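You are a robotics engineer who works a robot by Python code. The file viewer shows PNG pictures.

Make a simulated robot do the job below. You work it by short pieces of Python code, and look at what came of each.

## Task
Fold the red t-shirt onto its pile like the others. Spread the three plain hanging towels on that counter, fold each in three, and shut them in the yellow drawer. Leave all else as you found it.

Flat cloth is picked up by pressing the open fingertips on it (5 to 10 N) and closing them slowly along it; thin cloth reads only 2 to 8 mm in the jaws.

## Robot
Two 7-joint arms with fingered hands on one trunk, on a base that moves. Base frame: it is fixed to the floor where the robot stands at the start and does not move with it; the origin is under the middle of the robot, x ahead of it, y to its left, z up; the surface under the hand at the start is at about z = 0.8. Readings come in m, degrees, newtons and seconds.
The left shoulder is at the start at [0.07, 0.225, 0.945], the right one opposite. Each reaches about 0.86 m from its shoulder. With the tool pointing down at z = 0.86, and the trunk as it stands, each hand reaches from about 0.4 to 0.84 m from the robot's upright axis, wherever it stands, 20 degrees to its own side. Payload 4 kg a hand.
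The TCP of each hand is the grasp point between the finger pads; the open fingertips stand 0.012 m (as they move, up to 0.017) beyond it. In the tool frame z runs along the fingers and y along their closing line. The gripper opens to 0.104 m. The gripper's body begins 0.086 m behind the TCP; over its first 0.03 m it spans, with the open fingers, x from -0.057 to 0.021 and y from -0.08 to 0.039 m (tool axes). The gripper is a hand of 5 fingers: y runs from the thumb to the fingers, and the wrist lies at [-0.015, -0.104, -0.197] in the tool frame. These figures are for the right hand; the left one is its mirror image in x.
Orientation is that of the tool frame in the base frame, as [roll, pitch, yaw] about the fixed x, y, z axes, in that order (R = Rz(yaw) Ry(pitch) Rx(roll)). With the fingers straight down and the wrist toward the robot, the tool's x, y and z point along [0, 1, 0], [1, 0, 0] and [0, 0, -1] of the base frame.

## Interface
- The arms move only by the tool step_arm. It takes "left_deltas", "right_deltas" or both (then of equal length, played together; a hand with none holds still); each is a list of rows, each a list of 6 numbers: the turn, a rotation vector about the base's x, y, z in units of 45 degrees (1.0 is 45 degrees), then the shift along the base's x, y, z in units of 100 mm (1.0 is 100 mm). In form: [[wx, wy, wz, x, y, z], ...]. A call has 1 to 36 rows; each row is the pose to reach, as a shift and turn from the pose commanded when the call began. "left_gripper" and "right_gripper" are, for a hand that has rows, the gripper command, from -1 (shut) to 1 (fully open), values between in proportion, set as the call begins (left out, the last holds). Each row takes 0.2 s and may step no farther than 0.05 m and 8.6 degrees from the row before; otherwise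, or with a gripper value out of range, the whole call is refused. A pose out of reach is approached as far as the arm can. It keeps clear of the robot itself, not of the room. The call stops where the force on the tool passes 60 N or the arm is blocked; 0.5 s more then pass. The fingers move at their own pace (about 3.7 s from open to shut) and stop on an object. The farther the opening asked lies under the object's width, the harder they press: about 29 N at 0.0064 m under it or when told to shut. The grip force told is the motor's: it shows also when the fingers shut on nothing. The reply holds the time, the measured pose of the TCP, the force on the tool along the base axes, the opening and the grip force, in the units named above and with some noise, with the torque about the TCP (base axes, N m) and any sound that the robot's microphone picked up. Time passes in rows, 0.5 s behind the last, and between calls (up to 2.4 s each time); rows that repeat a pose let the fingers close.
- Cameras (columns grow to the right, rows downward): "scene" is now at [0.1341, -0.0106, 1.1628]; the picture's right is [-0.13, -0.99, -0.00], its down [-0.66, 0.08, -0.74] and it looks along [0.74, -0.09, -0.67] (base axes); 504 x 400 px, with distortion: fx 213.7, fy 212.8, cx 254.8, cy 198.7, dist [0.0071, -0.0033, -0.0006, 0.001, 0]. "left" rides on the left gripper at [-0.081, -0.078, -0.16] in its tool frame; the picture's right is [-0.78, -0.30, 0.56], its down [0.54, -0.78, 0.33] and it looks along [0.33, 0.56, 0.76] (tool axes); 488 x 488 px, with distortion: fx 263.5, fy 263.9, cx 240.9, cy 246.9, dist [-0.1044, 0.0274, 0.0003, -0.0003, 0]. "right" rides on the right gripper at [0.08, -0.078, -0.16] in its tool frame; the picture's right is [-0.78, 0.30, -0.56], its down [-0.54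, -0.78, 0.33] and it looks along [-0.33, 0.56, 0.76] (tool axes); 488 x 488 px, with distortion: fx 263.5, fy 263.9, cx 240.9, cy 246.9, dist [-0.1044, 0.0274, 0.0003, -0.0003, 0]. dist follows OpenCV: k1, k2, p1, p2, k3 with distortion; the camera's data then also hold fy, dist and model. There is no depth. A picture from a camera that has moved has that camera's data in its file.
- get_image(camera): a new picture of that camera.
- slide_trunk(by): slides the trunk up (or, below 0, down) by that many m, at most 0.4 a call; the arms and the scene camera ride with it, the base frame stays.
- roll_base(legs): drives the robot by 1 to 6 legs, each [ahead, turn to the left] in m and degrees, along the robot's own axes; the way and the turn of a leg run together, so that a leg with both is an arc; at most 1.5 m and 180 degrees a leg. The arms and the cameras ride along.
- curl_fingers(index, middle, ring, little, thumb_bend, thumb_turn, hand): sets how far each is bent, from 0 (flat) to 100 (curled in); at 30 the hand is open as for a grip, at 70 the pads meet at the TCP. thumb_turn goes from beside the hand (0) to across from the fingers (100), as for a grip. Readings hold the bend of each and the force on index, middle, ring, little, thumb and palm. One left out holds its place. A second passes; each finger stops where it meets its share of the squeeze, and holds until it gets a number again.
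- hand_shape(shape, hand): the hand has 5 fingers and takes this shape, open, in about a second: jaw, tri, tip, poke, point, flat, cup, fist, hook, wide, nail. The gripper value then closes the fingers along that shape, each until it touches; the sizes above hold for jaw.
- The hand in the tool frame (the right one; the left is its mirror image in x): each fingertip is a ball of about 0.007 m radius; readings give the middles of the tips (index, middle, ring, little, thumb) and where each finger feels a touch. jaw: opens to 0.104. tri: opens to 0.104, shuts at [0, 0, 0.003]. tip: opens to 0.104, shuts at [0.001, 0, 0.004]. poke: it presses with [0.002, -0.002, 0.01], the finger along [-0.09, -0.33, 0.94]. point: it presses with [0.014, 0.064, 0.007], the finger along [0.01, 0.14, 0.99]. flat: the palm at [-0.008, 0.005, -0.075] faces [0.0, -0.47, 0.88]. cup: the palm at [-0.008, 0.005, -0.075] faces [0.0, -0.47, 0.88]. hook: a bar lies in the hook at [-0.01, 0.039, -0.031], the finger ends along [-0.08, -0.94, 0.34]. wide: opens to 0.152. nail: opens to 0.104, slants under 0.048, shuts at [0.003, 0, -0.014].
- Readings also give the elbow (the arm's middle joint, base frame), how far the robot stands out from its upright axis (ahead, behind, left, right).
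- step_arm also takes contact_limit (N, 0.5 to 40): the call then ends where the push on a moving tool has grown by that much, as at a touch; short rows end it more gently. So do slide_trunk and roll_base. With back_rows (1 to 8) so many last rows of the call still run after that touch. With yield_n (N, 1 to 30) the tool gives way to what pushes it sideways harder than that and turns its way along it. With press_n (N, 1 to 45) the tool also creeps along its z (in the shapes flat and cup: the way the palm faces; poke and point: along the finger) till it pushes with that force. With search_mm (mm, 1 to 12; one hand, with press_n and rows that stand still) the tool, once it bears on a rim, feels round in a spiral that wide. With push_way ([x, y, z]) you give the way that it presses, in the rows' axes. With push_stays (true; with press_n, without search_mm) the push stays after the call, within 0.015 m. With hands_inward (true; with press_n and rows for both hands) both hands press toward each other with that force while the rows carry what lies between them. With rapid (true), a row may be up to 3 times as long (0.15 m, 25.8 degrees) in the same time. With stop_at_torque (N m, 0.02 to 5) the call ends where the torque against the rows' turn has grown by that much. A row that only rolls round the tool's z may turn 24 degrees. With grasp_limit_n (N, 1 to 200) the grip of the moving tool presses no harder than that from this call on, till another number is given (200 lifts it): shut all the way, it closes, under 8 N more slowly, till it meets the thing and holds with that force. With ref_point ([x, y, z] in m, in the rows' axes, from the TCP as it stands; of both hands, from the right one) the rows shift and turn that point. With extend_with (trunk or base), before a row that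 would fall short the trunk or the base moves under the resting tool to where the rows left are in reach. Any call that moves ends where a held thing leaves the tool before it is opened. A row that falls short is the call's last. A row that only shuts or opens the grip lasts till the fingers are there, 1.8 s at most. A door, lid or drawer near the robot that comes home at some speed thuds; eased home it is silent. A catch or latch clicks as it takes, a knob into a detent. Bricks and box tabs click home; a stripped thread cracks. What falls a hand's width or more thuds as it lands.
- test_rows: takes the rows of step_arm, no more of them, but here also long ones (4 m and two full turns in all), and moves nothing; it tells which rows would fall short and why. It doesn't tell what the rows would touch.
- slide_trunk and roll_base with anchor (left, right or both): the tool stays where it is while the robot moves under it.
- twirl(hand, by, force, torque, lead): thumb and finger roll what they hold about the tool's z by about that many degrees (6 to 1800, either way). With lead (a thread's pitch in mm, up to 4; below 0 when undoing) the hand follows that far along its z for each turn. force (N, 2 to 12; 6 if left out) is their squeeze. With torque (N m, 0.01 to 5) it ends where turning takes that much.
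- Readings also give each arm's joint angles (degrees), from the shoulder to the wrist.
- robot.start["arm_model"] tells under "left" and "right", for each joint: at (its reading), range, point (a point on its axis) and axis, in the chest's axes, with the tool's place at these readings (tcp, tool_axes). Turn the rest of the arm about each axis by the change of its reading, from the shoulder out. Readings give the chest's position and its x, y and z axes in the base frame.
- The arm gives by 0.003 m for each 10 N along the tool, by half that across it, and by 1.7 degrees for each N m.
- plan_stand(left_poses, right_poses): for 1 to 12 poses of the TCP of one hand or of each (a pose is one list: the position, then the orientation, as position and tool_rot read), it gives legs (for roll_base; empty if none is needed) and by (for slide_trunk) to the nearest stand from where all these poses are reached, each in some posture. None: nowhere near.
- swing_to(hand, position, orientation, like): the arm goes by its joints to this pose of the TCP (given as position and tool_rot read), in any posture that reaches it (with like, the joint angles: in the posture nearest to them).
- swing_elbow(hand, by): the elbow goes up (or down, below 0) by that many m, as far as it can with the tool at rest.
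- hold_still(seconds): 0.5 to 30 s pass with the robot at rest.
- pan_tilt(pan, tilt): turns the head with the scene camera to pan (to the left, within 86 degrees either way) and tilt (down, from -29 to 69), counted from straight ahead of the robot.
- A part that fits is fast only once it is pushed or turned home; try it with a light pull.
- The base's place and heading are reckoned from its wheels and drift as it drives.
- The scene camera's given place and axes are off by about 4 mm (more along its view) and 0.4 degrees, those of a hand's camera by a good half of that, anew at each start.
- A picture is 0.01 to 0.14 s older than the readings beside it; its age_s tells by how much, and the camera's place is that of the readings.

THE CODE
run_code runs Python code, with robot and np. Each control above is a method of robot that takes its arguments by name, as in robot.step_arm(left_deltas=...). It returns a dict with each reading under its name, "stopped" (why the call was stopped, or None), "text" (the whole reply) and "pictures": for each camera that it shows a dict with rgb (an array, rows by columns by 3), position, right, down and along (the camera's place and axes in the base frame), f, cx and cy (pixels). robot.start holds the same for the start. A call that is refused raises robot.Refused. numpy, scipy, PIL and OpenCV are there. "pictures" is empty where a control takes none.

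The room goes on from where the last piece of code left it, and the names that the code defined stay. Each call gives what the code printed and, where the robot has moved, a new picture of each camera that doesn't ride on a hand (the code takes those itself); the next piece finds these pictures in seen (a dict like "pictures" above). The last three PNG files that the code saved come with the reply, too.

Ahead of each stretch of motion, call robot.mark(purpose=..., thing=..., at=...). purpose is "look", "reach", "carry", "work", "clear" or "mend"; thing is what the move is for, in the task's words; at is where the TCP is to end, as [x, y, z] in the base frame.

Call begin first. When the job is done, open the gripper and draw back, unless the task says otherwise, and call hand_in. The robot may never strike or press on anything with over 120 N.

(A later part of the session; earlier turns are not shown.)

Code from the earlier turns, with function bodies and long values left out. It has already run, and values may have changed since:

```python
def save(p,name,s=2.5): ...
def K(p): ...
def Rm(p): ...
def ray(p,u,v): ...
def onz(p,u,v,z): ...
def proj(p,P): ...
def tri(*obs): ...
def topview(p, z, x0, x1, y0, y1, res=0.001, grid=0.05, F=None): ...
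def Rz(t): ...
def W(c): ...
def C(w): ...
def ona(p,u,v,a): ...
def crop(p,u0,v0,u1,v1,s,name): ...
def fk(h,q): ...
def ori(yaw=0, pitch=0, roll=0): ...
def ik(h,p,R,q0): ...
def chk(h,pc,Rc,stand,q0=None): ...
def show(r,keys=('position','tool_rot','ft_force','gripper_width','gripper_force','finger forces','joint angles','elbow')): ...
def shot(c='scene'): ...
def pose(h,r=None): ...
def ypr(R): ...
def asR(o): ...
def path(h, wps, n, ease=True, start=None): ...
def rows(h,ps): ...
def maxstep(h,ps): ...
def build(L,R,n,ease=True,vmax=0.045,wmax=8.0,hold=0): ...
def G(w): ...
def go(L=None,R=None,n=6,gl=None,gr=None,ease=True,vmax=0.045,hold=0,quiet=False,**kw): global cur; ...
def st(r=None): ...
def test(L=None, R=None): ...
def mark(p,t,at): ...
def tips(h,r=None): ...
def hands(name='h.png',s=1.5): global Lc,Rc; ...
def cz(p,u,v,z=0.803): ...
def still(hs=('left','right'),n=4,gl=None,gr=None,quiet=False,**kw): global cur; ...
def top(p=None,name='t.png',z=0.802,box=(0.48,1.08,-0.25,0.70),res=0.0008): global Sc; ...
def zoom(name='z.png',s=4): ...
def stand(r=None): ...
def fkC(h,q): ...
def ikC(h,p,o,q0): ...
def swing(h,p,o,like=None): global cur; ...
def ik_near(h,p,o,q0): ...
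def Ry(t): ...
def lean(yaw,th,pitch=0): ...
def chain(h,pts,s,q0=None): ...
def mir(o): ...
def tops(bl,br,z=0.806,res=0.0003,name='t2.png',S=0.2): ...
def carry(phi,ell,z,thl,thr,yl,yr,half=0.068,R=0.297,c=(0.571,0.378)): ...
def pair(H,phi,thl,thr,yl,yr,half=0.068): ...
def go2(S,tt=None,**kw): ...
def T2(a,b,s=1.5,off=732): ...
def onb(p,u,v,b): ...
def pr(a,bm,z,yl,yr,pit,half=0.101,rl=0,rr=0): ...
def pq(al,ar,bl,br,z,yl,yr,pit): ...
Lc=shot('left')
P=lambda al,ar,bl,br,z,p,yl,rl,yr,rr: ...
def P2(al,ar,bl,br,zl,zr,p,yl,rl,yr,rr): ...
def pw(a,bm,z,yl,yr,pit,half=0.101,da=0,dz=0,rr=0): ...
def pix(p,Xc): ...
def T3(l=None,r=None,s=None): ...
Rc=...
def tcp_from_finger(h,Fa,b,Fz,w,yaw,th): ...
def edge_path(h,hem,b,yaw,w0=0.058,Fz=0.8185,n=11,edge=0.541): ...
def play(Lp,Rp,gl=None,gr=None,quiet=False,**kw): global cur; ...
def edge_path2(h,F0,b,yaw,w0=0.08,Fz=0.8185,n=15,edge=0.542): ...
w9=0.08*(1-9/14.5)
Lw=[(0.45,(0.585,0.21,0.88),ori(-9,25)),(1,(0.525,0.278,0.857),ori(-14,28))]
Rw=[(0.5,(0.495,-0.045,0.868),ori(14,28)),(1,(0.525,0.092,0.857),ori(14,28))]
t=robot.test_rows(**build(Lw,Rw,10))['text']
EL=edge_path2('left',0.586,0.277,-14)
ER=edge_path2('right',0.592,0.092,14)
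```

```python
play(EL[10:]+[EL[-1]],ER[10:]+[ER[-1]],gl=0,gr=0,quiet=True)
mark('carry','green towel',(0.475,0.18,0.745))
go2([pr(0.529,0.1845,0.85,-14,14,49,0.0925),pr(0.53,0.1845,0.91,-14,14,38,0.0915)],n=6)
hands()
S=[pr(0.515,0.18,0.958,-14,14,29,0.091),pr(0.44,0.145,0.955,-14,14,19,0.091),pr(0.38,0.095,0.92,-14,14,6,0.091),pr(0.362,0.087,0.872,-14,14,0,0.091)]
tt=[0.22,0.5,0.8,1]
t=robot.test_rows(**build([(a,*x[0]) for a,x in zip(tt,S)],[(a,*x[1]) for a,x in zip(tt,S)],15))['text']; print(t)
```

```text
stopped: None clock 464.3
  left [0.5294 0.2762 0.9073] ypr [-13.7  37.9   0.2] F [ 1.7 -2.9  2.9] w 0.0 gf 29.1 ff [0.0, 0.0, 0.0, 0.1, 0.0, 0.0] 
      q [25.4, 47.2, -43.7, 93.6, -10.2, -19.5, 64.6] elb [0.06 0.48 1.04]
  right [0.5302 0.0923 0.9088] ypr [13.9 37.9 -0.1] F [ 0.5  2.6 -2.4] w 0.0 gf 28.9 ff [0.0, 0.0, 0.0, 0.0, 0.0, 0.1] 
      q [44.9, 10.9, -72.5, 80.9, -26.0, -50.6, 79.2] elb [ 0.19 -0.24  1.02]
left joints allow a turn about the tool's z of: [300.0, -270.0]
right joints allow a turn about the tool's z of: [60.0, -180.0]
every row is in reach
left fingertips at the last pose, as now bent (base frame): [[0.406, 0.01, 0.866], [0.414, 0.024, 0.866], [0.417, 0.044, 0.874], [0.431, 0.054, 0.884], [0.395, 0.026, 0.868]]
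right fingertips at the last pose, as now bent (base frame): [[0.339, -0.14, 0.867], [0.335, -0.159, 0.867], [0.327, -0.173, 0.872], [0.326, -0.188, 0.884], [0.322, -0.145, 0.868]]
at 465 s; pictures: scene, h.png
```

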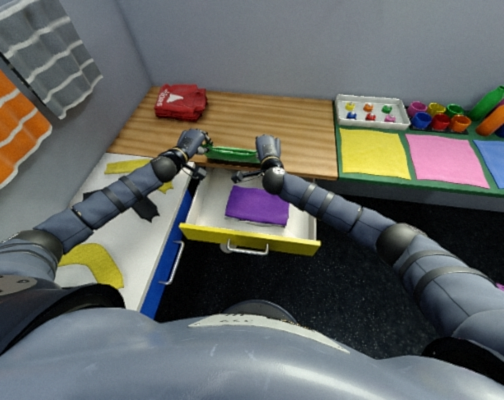

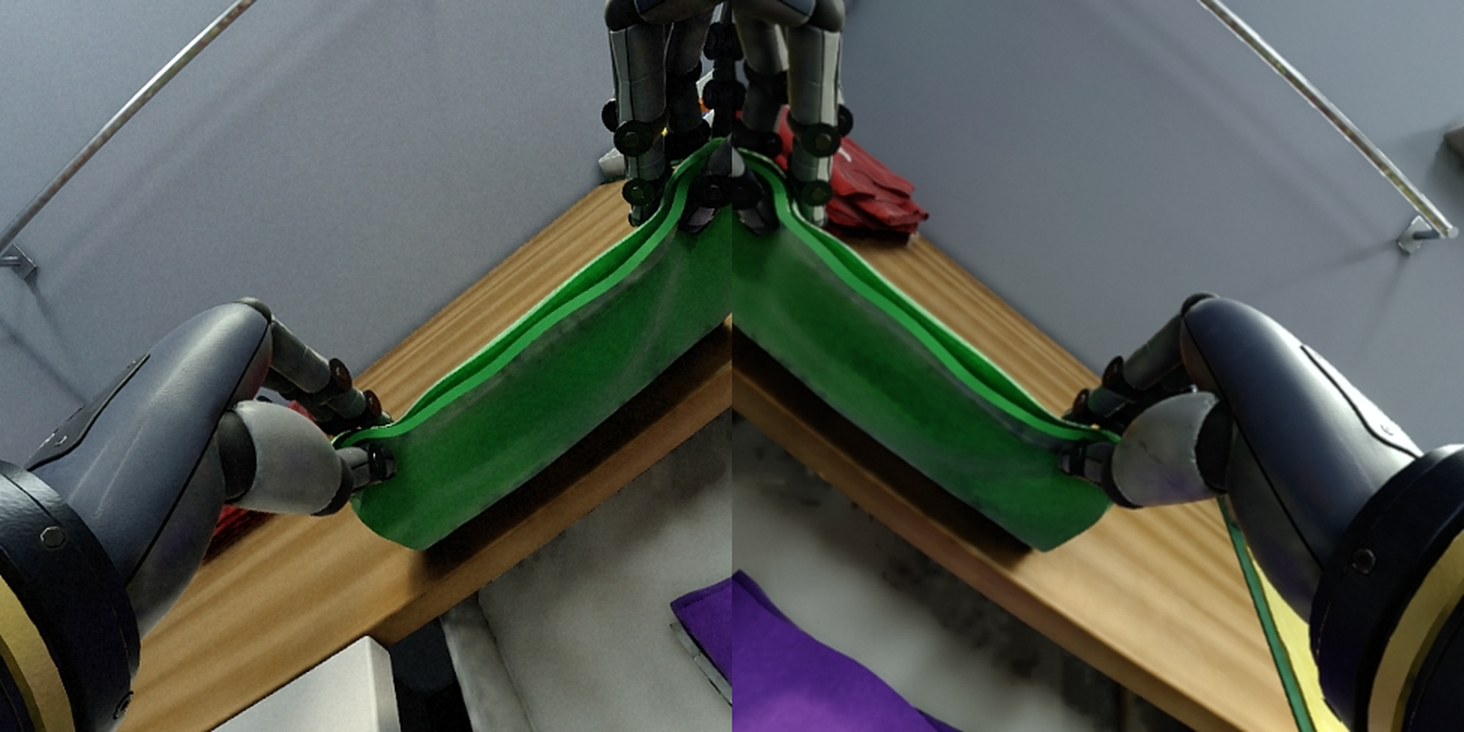

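```python
go2(S,tt=tt,n=15,quiet=True)
hands('h0.png')
go2([pr(0.373,0.087,0.846,-14,14,0,0.0905),pr(0.404,0.087,0.823,-14,14,0,0.0905),pr(0.44,0.087,0.789,-14,14,0,0.0905)],n=8)
hands()
```

```text
stopped: None clock 470.8
  left [0.44   0.1769 0.7895] ypr [-13.8   0.    0.2] F [ 1.  -2.7  1.5] w 0.0 gf 29.3 ff [0.0, 0.1, 0.1, 0.0, 0.1, 0.1] 
      q [43.1, 38.3, -71.3, 92.1, 25.9, -51.8, 49.5] elb [0.14 0.44 1.06]
  right [ 0.4399 -0.0038  0.7891] ypr [13.8  0.1  0.2] F [ 1.1  2.2 -0.4] w 0.0 gf 28.7 ff [0.0, 0.0, 0.0, 0.0, 0.1, 0.0] 
      q [44.0, 21.4, -72.6, 85.5, 18.5, -60.1, 55.0] elb [ 0.17 -0.3   1.03]
left joints allow a turn about the tool's z of: [130.0, -150.0]
right joints allow a turn about the tool's z of: [100.0, -110.0]
at 471 s; pictures: scene, h0.png, h.png
```

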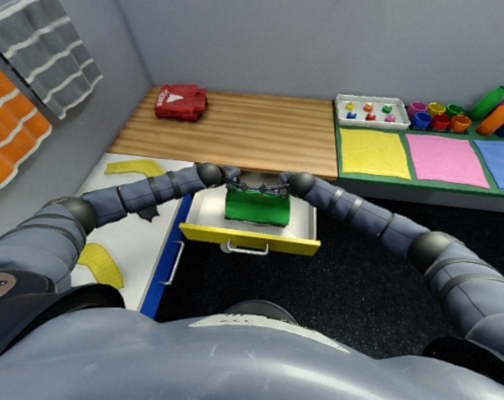

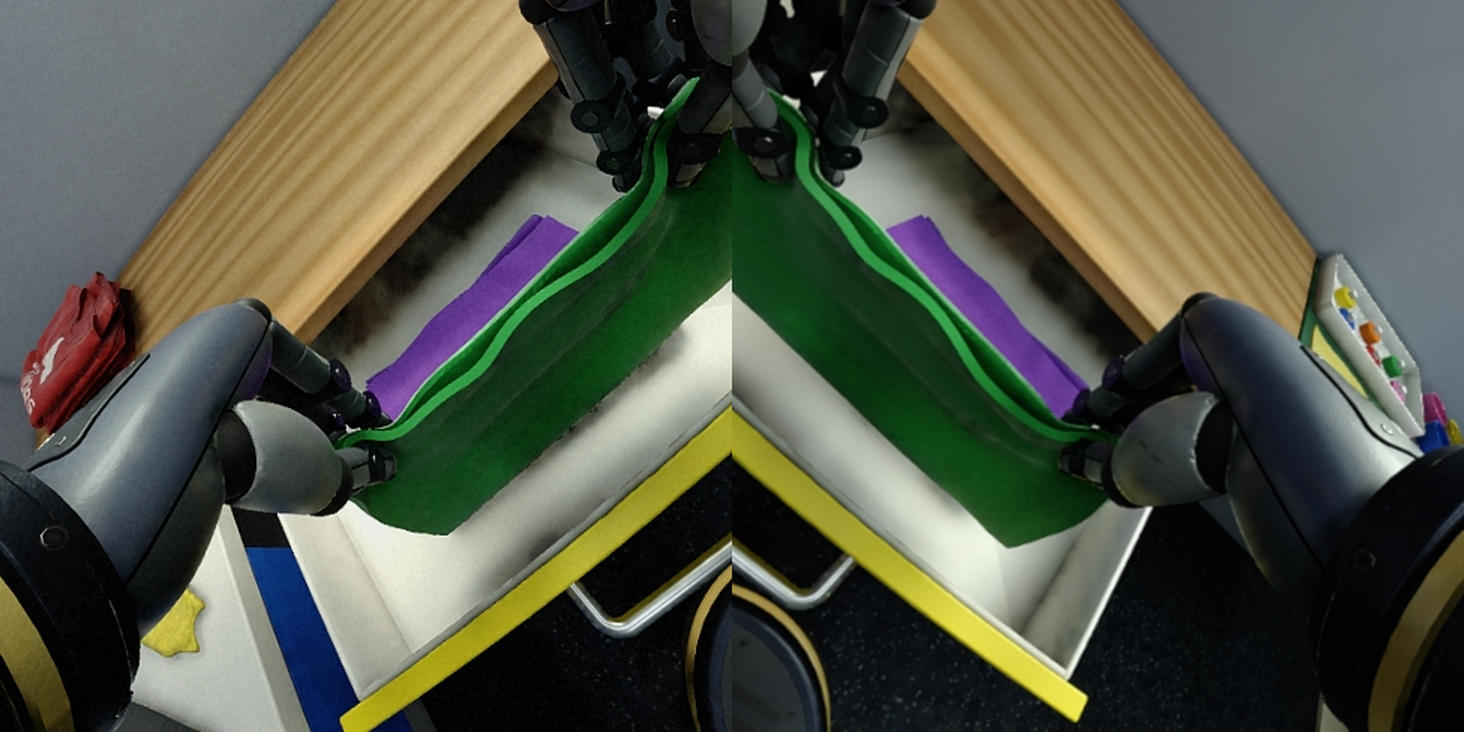

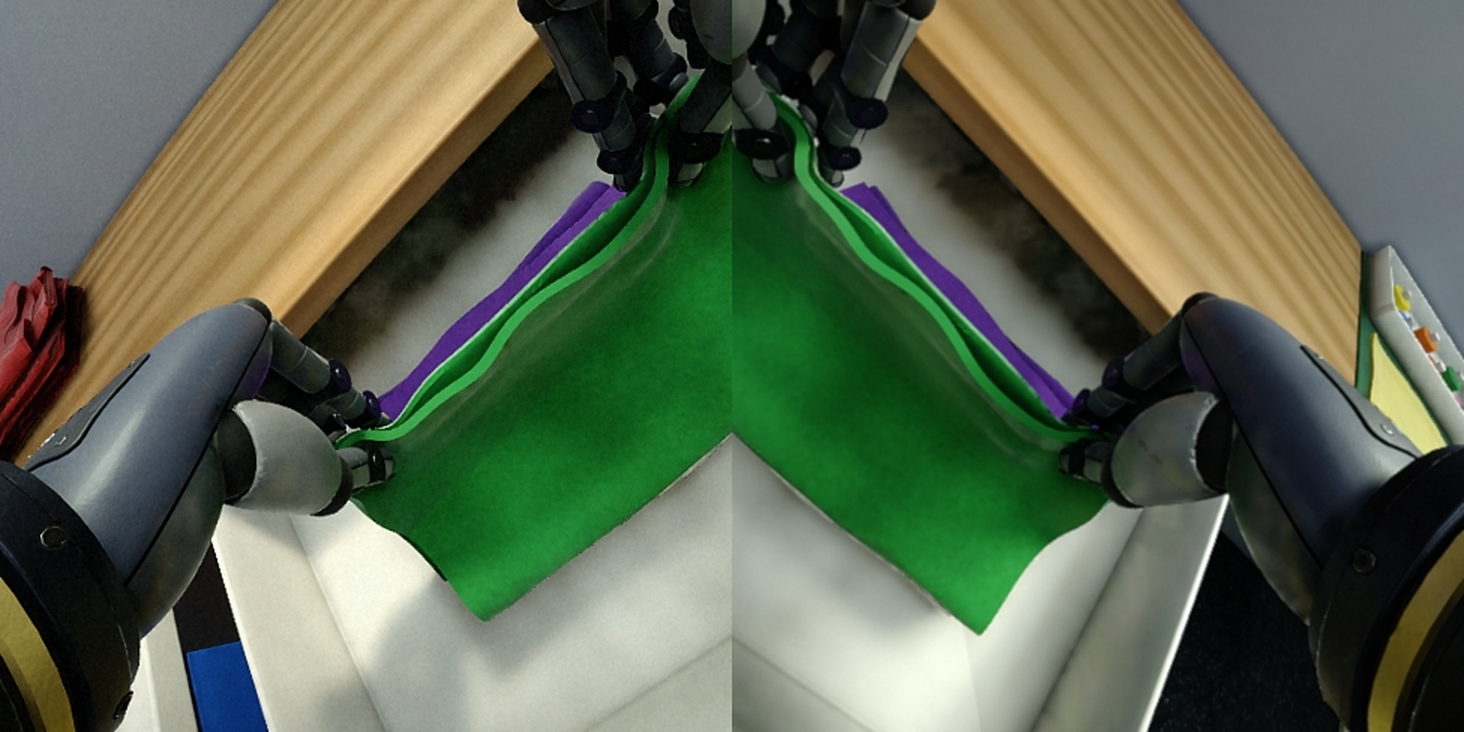

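```python
go2([pr(0.459,0.088,0.766,-14,14,-1,0.0905),pr(0.471,0.089,0.747,-14,14,-3,0.09)],n=4,quiet=True)
mark('clear','green towel',(0.44,0.18,0.83))
go2([pr(0.477,0.089,0.756,-14,14,0,0.09),pr(0.476,0.089,0.779,-14,14,5,0.0905),pr(0.44,0.089,0.83,-14,14,13,0.095)],n=8,gl=0.04,gr=0.04)
hands()
```

```text
stopped: None clock 474.2
  left [0.4409 0.1851 0.8301] ypr [-14.   12.7   0. ] F [ 2.1 -0.4  2.5] w 0.0403 gf 0.0 ff [0.0, 0.0, 0.0, 0.0, 0.0, 0.0] 
      q [36.6, 44.2, -66.0, 102.2, 10.6, -47.2, 57.7] elb [0.11 0.47 1.06]
  right [ 0.4407 -0.0062  0.8296] ypr [13.6 12.7 -0.3] F [ 1.   1.2 -1.3] w 0.0413 gf 0.1 ff [0.0, 0.0, 0.0, 0.0, 0.1, 0.1] 
      q [40.0, 25.7, -70.9, 96.4, 3.1, -59.6, 62.3] elb [ 0.15 -0.32  1.02]
left joints allow a turn about the tool's z of: [40.0, -130.0]
right joints allow a turn about the tool's z of: [100.0, -50.0]
at 474 s; pictures: scene, h.png
```

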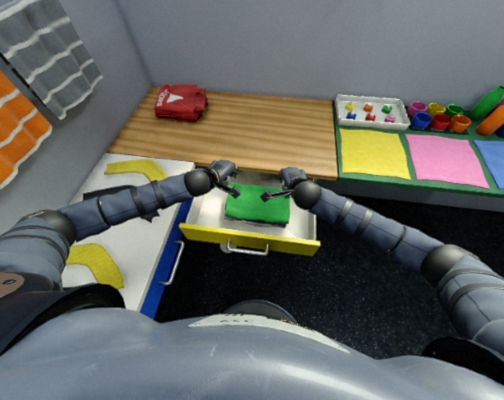

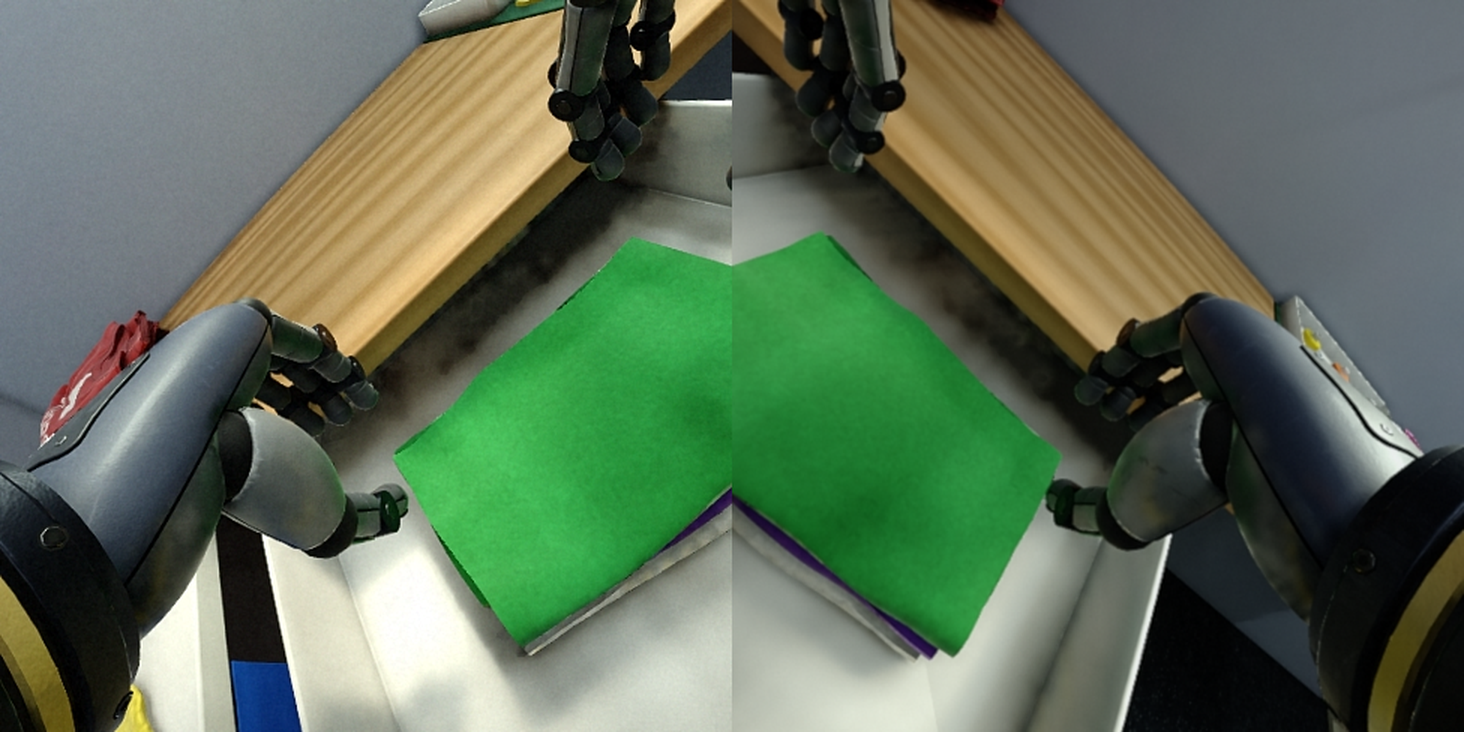

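```python
print('far left',T2((394,457),(820,233)),'far right',T2((633,237),(1061,456)))
Sc=shot(); crop(Sc,200,165,310,240,9,'a.png')
print('near',[cz(Lc,524/1.5,650/1.5,z) for z in (0.73,0.74,0.75)],[cz(Rc,(952-732)/1.5,656/1.5,z) for z in (0.73,0.74,0.75)])
```

```text
far left (array([0.5  , 0.206, 0.736]), [0.0008, 0.0008]) far right (array([ 0.5  , -0.029,  0.735]), [0.0008, 0.0008])
near [array([0.353 , 0.2004, 0.73  ]), array([0.3513, 0.1976, 0.74  ]), array([0.3496, 0.1948, 0.75  ])] [array([ 0.3569, -0.0343,  0.73  ]), array([ 0.3551, -0.0309,  0.74  ]), array([ 0.3533, -0.0276,  0.75  ])]
at 474 s; pictures: a.png
```

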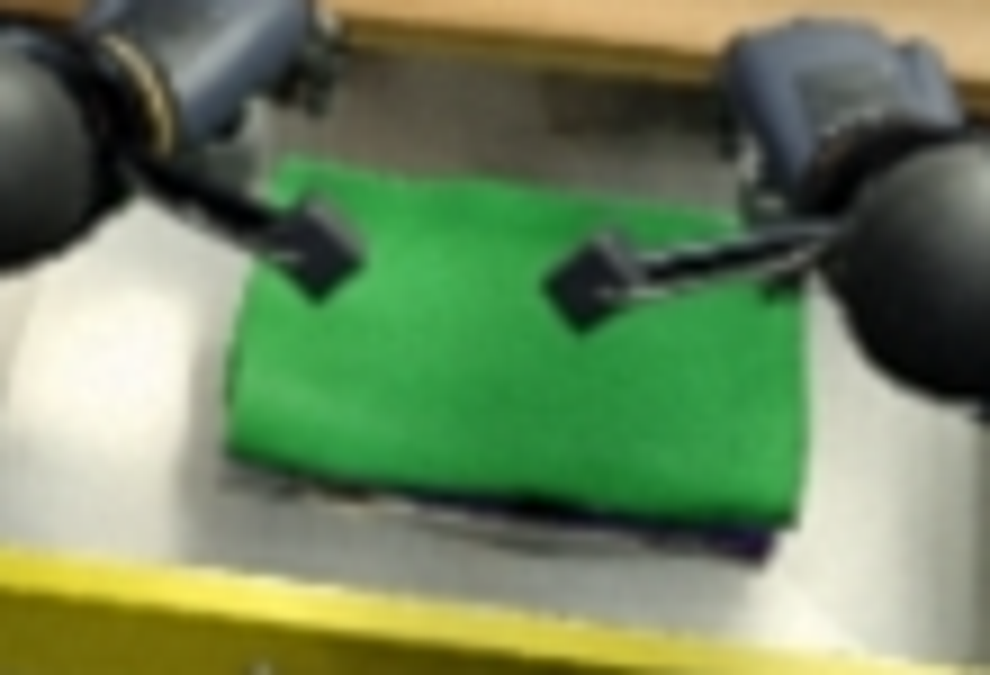

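```python
crop(Sc,215,230,285,270,12,'a.png')
top(Sc,name='top.png',z=0.7165,box=(0.15,0.40,-0.05,0.25),res=0.0004)
s=stand()
chain('left',[((0.30,0.13,0.87),ori(-8,18)),((0.213,0.088,0.80),ori(0,28)),((0.213,0.087,0.74),ori(0,37)),((0.232,0.087,0.713),ori(0,40)),((0.37,0.087,0.713),ori(0,40)),((0.515,0.087,0.713),ori(0,40))],s)
Lw=[(0.4,(0.31,0.14,0.865),ori(-8,18)),(0.75,(0.215,0.09,0.81),ori(0,28)),(1,(0.212,0.087,0.742),ori(0,37))]
Rw=[(0.4,(0.41,-0.10,0.89),ori(14,20)),(1,(0.36,-0.24,0.93),ori(14,25))]
print(robot.test_rows(**build(Lw,Rw,13))['text'])
```

```text
l [0.3  0.13 0.87] err 0.0 marg 14 q [ 12.  39. -58. 130. -18. -71.  64.] elb [0.02 0.45 0.99] wr [0.14 0.17 1.03]
  l [0.213 0.088 0.8  ] err 0.0 marg 27 q [-12.  26. -61. 117. -62. -66.  80.] elb [-0.1   0.38  0.95] wr [0.03 0.1  0.93]
  l [0.213 0.087 0.74 ] err 0.0 marg 45 q [-13.  23. -63.  99. -82. -63. 102.] elb [-0.11  0.37  0.95] wr [0.01 0.1  0.83]
  l [0.232 0.087 0.713] err 0.0 marg 44 q [ -9.  21. -64.  89. -86. -63. 110.] elb [-0.09  0.35  0.94] wr [0.03 0.1  0.8 ]
  l [0.37  0.087 0.713] err 0.0 marg 39 q [  6.  16. -59.  78. -76. -52. 108.] elb [-0.01  0.33  0.93] wr [0.16 0.1  0.8 ]
  l [0.515 0.087 0.713] err 0.0 marg 30 q [ 27.   7. -63.  50. -71. -43. 119.] elb [0.11 0.27 0.96] wr [0.31 0.1  0.8 ]
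every row is in reach
left fingertips at the last pose, as now bent (base frame): [[0.248, -0.018, 0.755], [0.255, -0.003, 0.755], [0.26, 0.014, 0.759], [0.26, 0.029, 0.769], [0.21, 0.005, 0.722]]
right fingertips at the last pose, as now bent (base frame): [[0.263, -0.36, 0.938], [0.26, -0.377, 0.938], [0.257, -0.394, 0.942], [0.251, -0.407, 0.954], [0.212, -0.358, 0.916]]
at 474 s; pictures: scene, a.png, top.png
```

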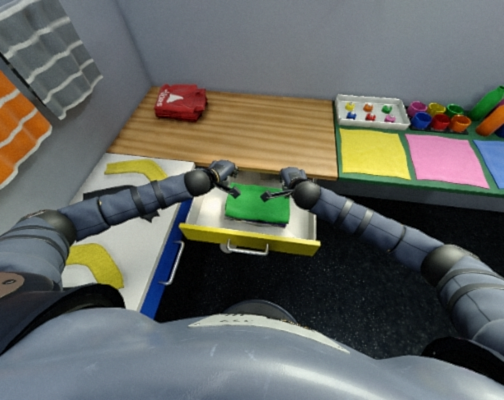

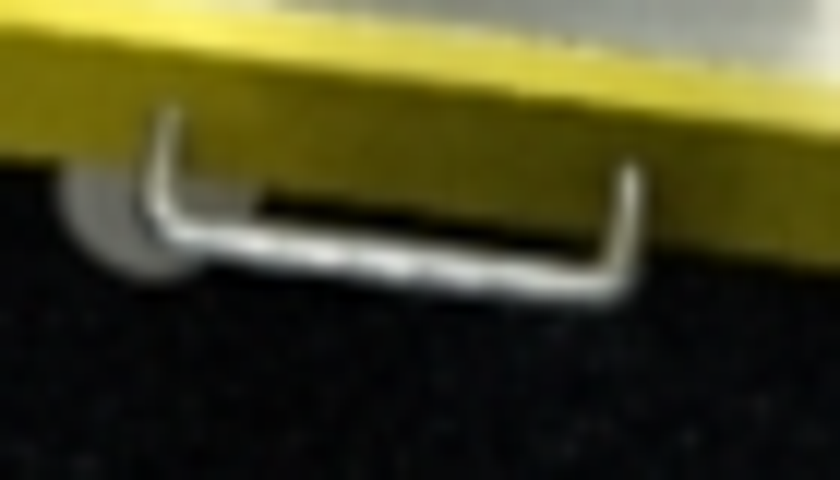

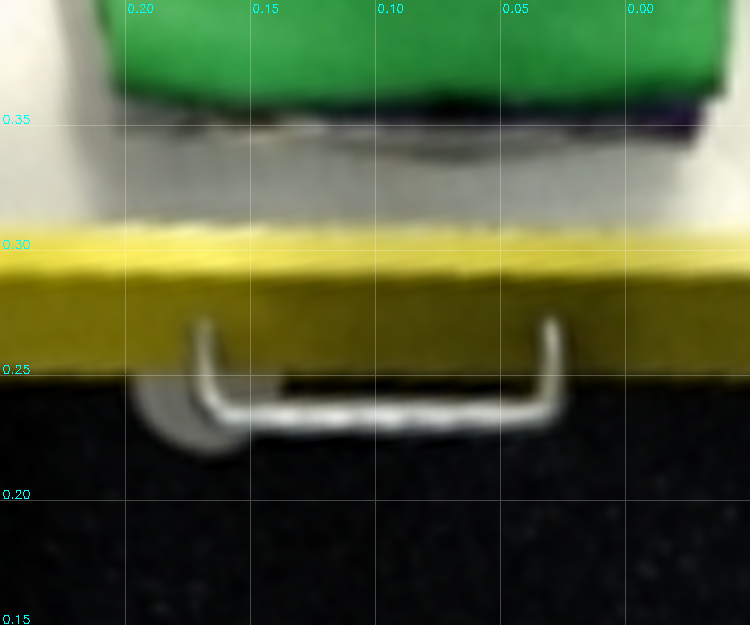

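```python
mark('reach','yellow drawer',(0.235,0.087,0.713))
go(L=Lw,R=Rw,n=13,gl=0.028,gr=0.08)
hands(); print(tips('left').round(3))
```

```text
stopped: None clock 477.3
  left [0.211  0.0868 0.7415] ypr [-0.  37.1  0.1] F [ 2.  -0.3  2.3] w 0.0271 gf 0.0 ff [0.0, 0.0, 0.0, 0.0, 0.1, 0.0] 
      q [3.1, 27.8, -83.7, 99.5, -70.4, -78.4, 105.2] elb [-0.03  0.39  0.95]
  right [ 0.3586 -0.2395  0.9309] ypr [14.3 25.3  0. ] F [ 1.7  0.5 -1.8] w 0.0799 gf 0.1 ff [0.1, 0.0, 0.0, 0.0, 0.0, 0.1] 
      q [23.1, 76.9, -57.8, 127.6, -8.8, -35.6, 82.1] elb [-0.01 -0.52  1.17]
left joints allow a turn about the tool's z of: [300.0, -120.0]
right joints allow a turn about the tool's z of: [120.0, -20.0]
[[0.229 0.082 0.751]
 [0.23  0.097 0.751]
 [0.228 0.115 0.754]
 [0.223 0.129 0.766]
 [0.195 0.087 0.725]]
at 477 s; pictures: scene, h.png
```

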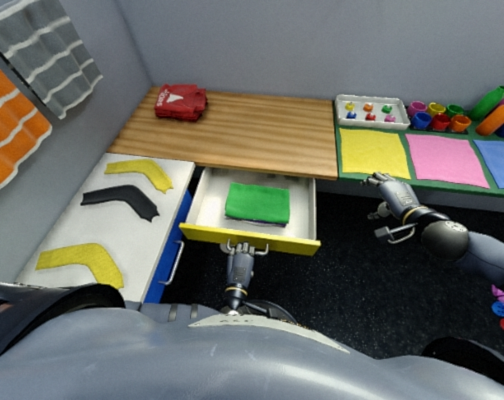

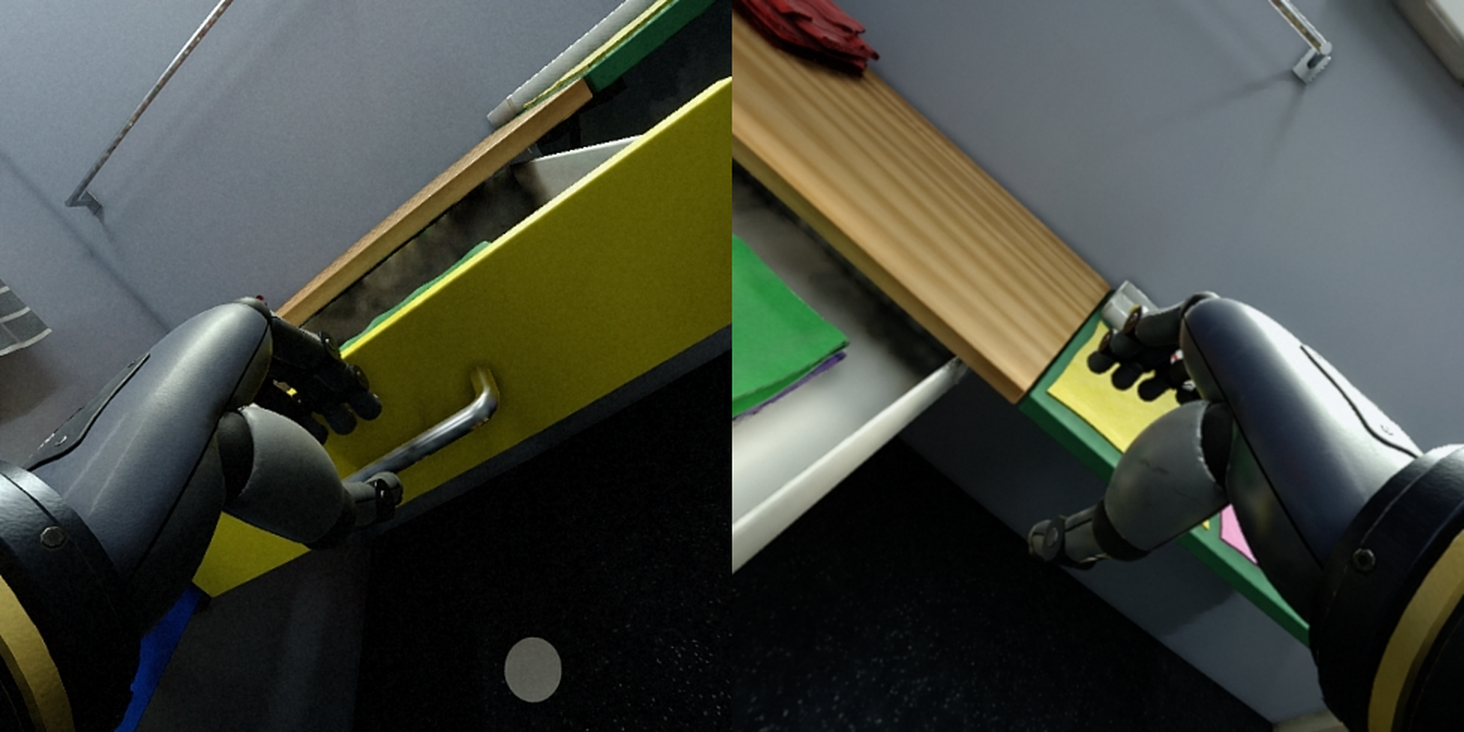

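```python
bar=cz(Lc,430/1.5,441/1.5,0.7165); print('bar',bar,'pile top if far edge',ona(Lc,483/1.5,242/1.5,0.5).round(3),ona(Lc,420/1.5,288/1.5,0.5).round(3),'if near edge',ona(Lc,420/1.5,288/1.5,0.36).round(3))
if abs(bar[0]-0.232)<0.008:
    go(L=[(1,(bar[0]+0.003,0.087,0.713),ori(0,40))],n=3,contact_limit=12,quiet=True)
    still(('left',),n=1,gl=0)
    Lc=shot('left'); save(Lc['rgb'],'a.png',1.5)
```

```text
bar [0.226  0.0663 0.7165] pile top if far edge [ 0.5   -0.031  0.728] [0.5   0.052 0.728] if near edge [0.36  0.038 0.757]
stopped: None clock 480.9
  left [0.2307 0.0877 0.7106] ypr [-0.2 40.   0.2] F [ 5.3 -2.2  2.7] w 0.0059 gf 29.2 ff [12.2, 7.3, 4.1, 2.1, 25.3, 0.1] 
      q [4.5, 24.8, -83.6, 89.0, -74.0, -76.3, 112.7] elb [-0.02  0.37  0.94]
  right [ 0.3596 -0.2395  0.9304] ypr [14.2 25.2  0. ] F [ 1.4  0.3 -1.8] w 0.0799 gf 0.0 ff [0.0, 0.0, 0.0, 0.0, 0.0, 0.0] 
      q [23.2, 76.9, -57.8, 127.6, -8.7, -35.6, 82.0] elb [-0.01 -0.52  1.17]
left joints allow a turn about the tool's z of: [300.0, -120.0]
at 481 s; pictures: scene, a.png
```

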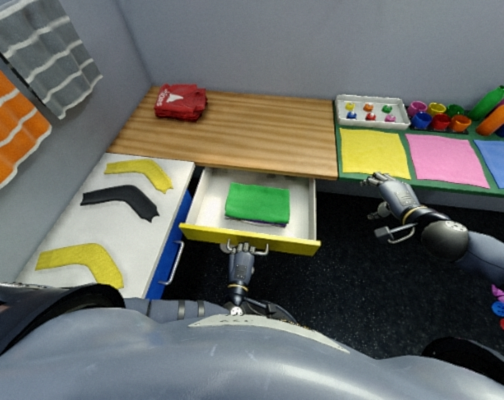

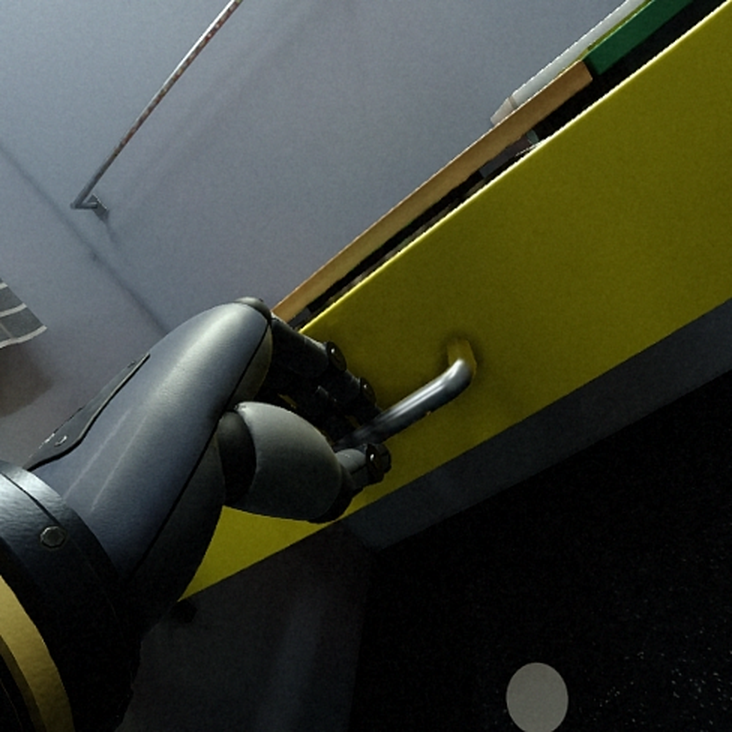

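```python
mark('work','yellow drawer',(0.513,0.087,0.712))
Lw=[(1,(0.46,0.087,0.7115),ori(0,40))]
t=robot.test_rows(**build(Lw,None,16))['text']; print(t)
if 'every row is in reach' in t:
    go(L=Lw,n=16)
    hands(); Sc=shot(); crop(Sc,180,140,340,230,6,'a.png')
```

```text
every row is in reach
left fingertips at the last pose, as now bent (base frame): [[0.463, -0.111, 0.719], [0.471, -0.095, 0.719], [0.476, -0.079, 0.722], [0.471, -0.061, 0.73], [0.453, -0.1, 0.709]]
stopped: None clock 484.5
  left [0.4601 0.0864 0.7113] ypr [-0.1 40.1  0. ] F [-3.4 -1.5 -2.3] w 0.0056 gf 29.6 ff [11.6, 5.5, 3.1, 1.1, 27.4, 0.0] 
      q [25.5, 14.1, -74.5, 63.0, -62.3, -53.9, 116.6] elb [0.1  0.31 0.96]
  right [ 0.3599 -0.2395  0.9301] ypr [14.2 25.1  0. ] F [ 0.5  0.2 -1. ] w 0.0799 gf 0.0 ff [0.0, 0.0, 0.0, 0.1, 0.0, 0.0] 
      q [23.1, 76.8, -57.9, 127.5, -8.9, -35.6, 82.0] elb [-0.01 -0.52  1.17]
left joints allow a turn about the tool's z of: [320.0, -60.0]
at 485 s; pictures: scene, h.png, a.png
```

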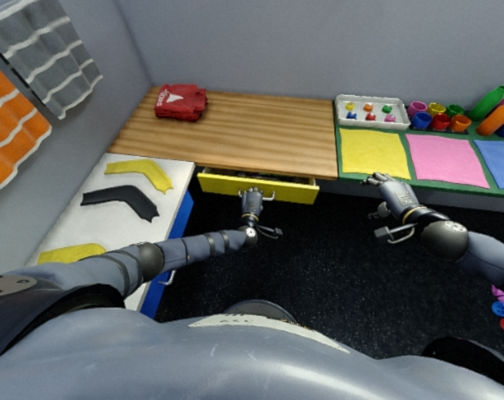

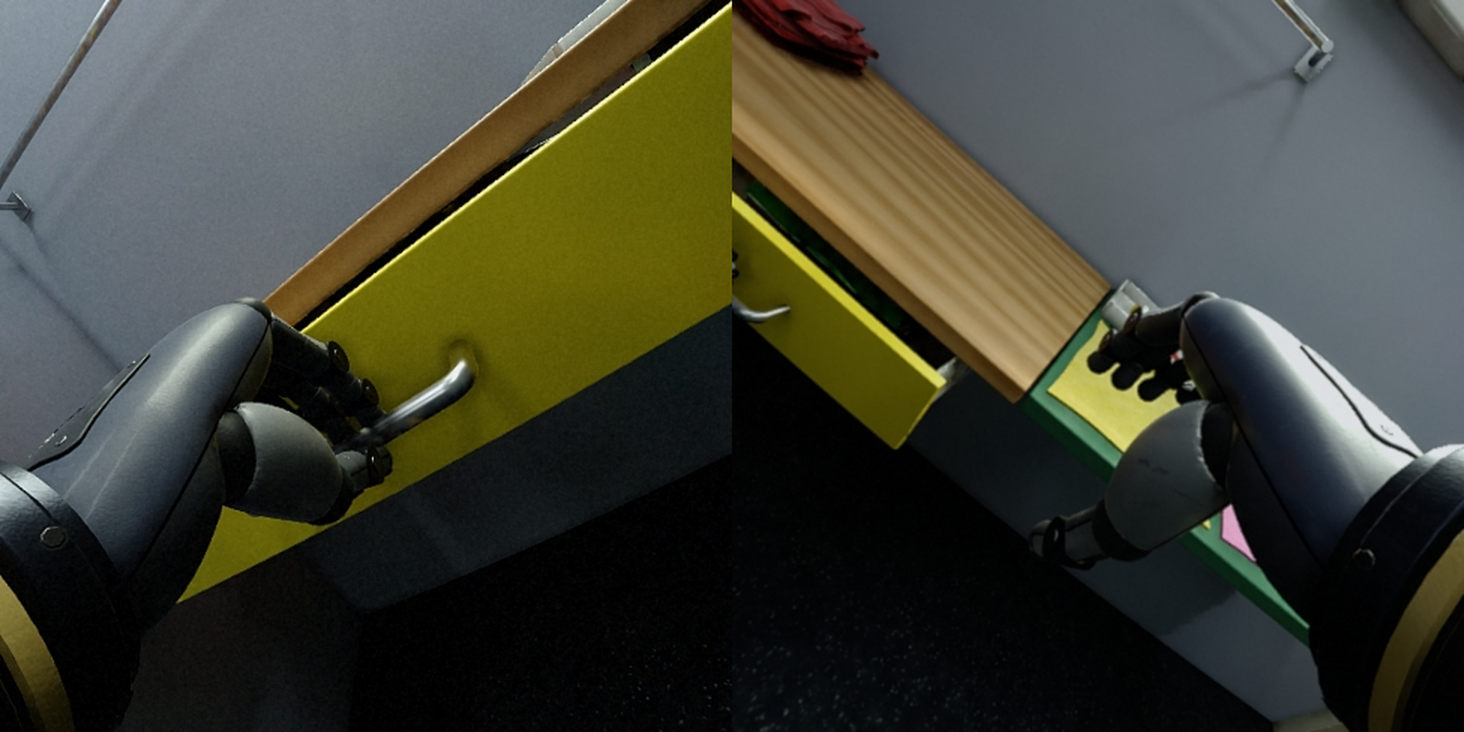

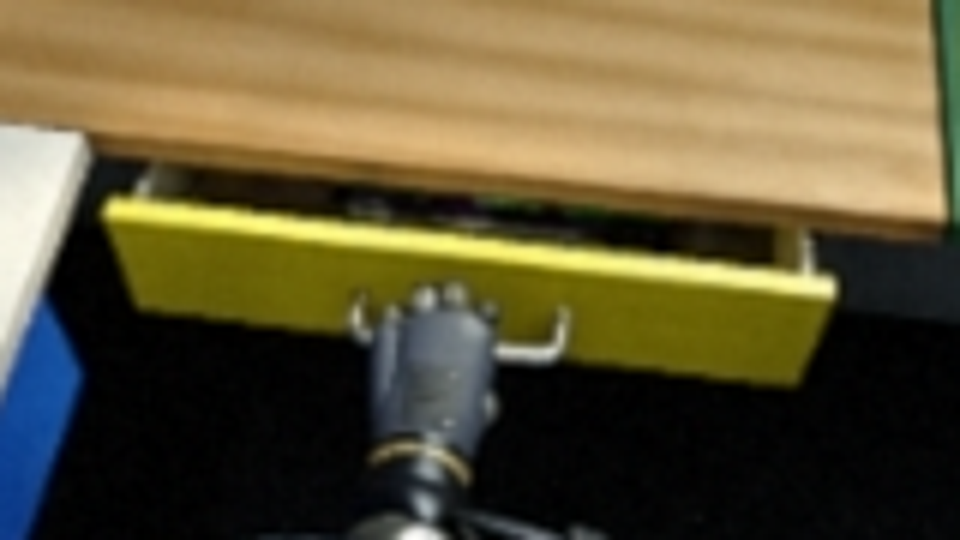

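```python
im=Rc['rgb'][100:270,0:170].astype(float); save((255*(im/255)**0.5).astype('uint8'),'b.png',5)
go(L=[(1,(0.520,0.0865,0.7115),ori(0,40))],n=12,ease=False,contact_limit=12)
hands(); Sc=shot(); crop(Sc,180,140,340,230,6,'a.png')
```

```text
stopped: stopped in row 10 (left hand): the force on the tool changed by as much as was asked; the commanded pose now lies on the row's line, as far along as the tool got clock 487.0
  left [0.509  0.0855 0.711 ] ypr [-0.  40.1  0.2] F [13.2 -3.9 -2.2] w 0.0046 gf 28.7 ff [13.8, 7.7, 3.4, 2.2, 25.1, 0.1] 
      q [31.0, 9.6, -74.9, 52.0, -62.1, -49.3, 120.7] elb [0.12 0.29 0.97]
  right [ 0.3618 -0.24    0.929 ] ypr [14.2 25.   0.1] F [ 0.6  1.1 -0.4] w 0.0799 gf 0.1 ff [0.1, 0.0, 0.0, 0.1, 0.0, 0.0] 
      q [23.1, 76.8, -57.8, 127.5, -8.8, -35.6, 82.0] elb [-0.01 -0.52  1.17]
left joints allow a turn about the tool's z of: [320.0, -60.0]
stopped in row 10 (left hand): the force on the tool changed by as much as was asked; the commanded pose now lies on the row's line, as far along as the tool got
at 487 s; pictures: scene, b.png, h.png, a.png
```

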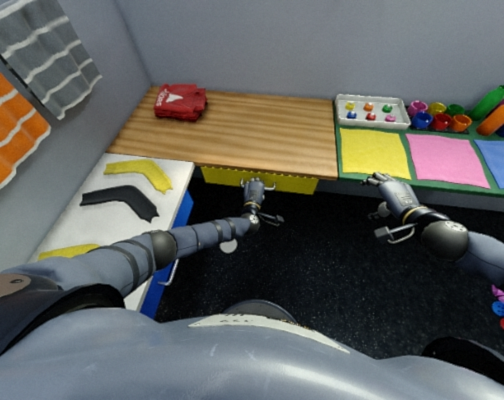

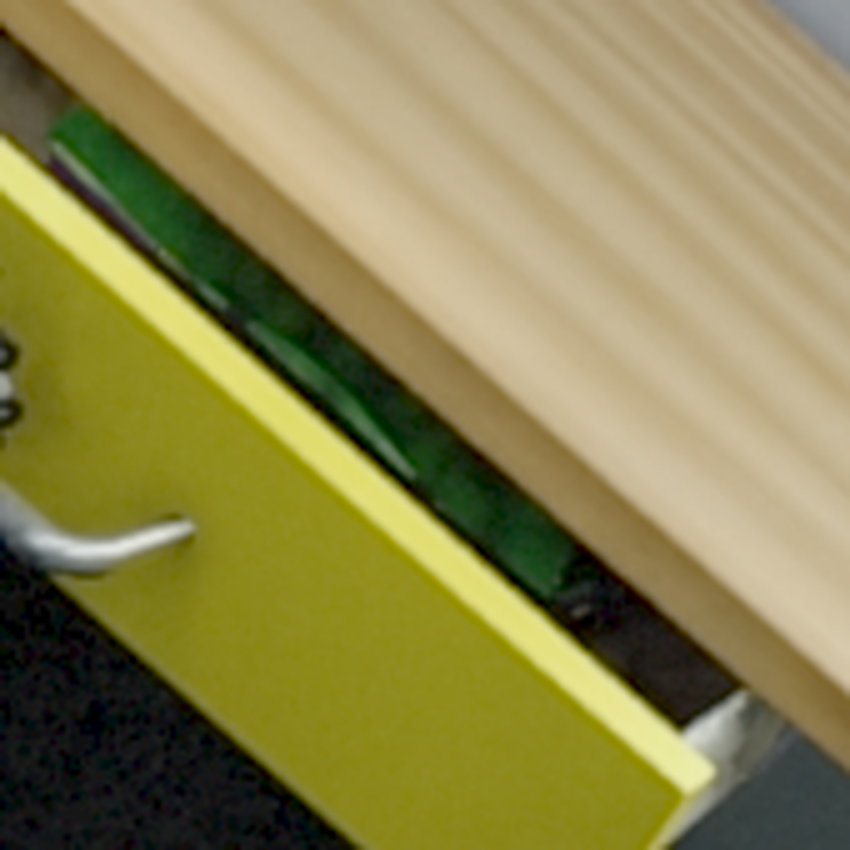

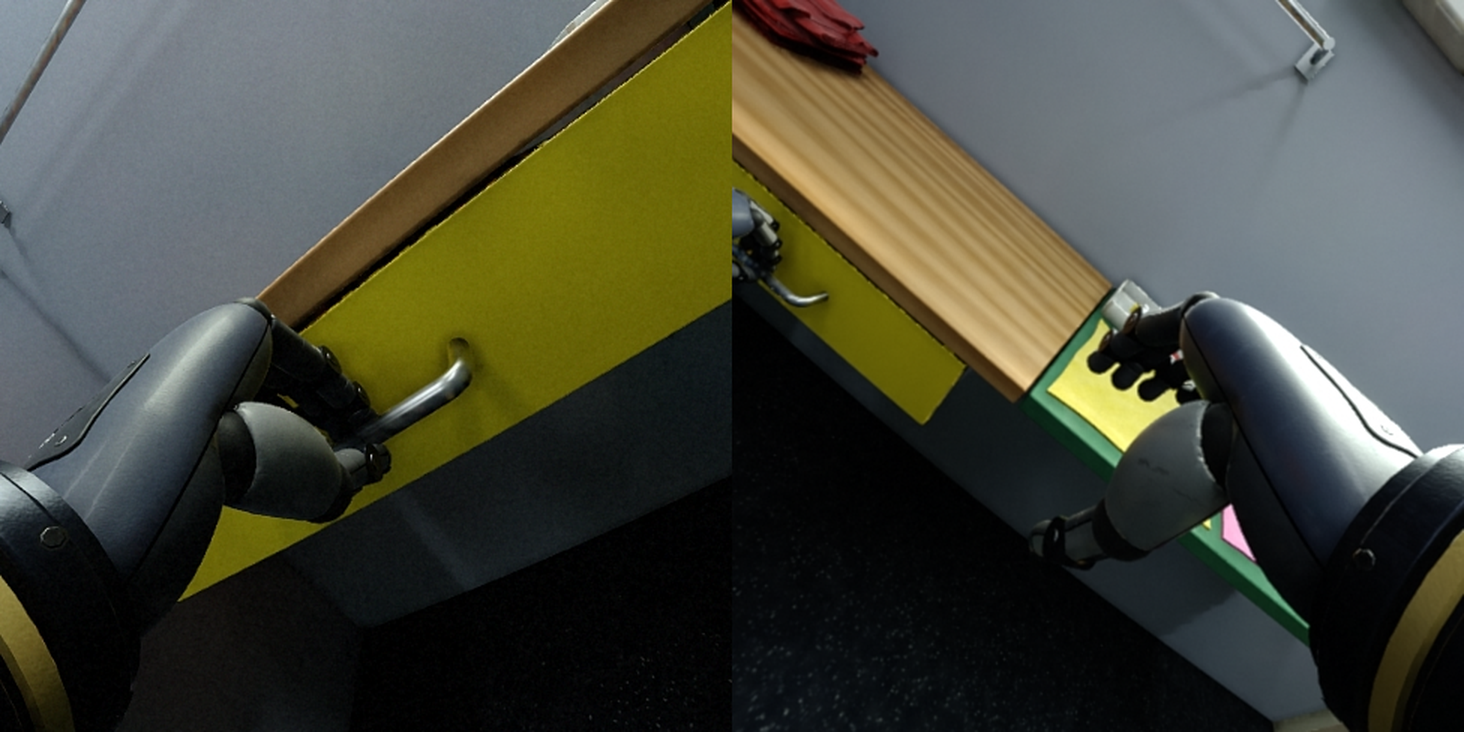

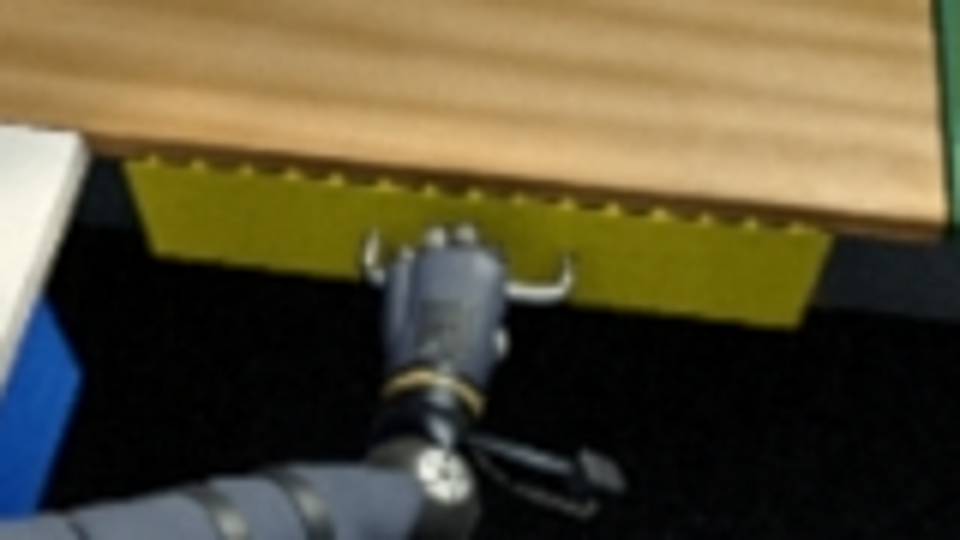

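```python
go(L=[(1,(0.517,0.0860,0.7115),ori(0,40))],n=4,ease=False,contact_limit=25)
hands(); Sc=shot(); crop(Sc,180,140,340,230,6,'a.png')
```

```text
stopped: None clock 488.1
  left [0.511  0.0855 0.7113] ypr [ 0.2 39.9  0. ] F [ 2.8 -4.3 -3.6] w 0.0043 gf 28.6 ff [12.6, 6.0, 2.6, 2.0, 27.6, 0.1] 
      q [31.3, 9.2, -74.7, 51.2, -61.9, -48.7, 120.9] elb [0.13 0.29 0.97]
  right [ 0.3607 -0.2399  0.9295] ypr [14.2 25.1  0. ] F [ 0.6  1.1 -0.7] w 0.0799 gf 0.0 ff [0.1, 0.0, 0.0, 0.0, 0.0, 0.0] 
      q [23.1, 76.8, -57.8, 127.5, -8.8, -35.6, 82.0] elb [-0.01 -0.52  1.17]
left joints allow a turn about the tool's z of: [110.0, -60.0]
at 488 s; pictures: scene, h.png, a.png
```

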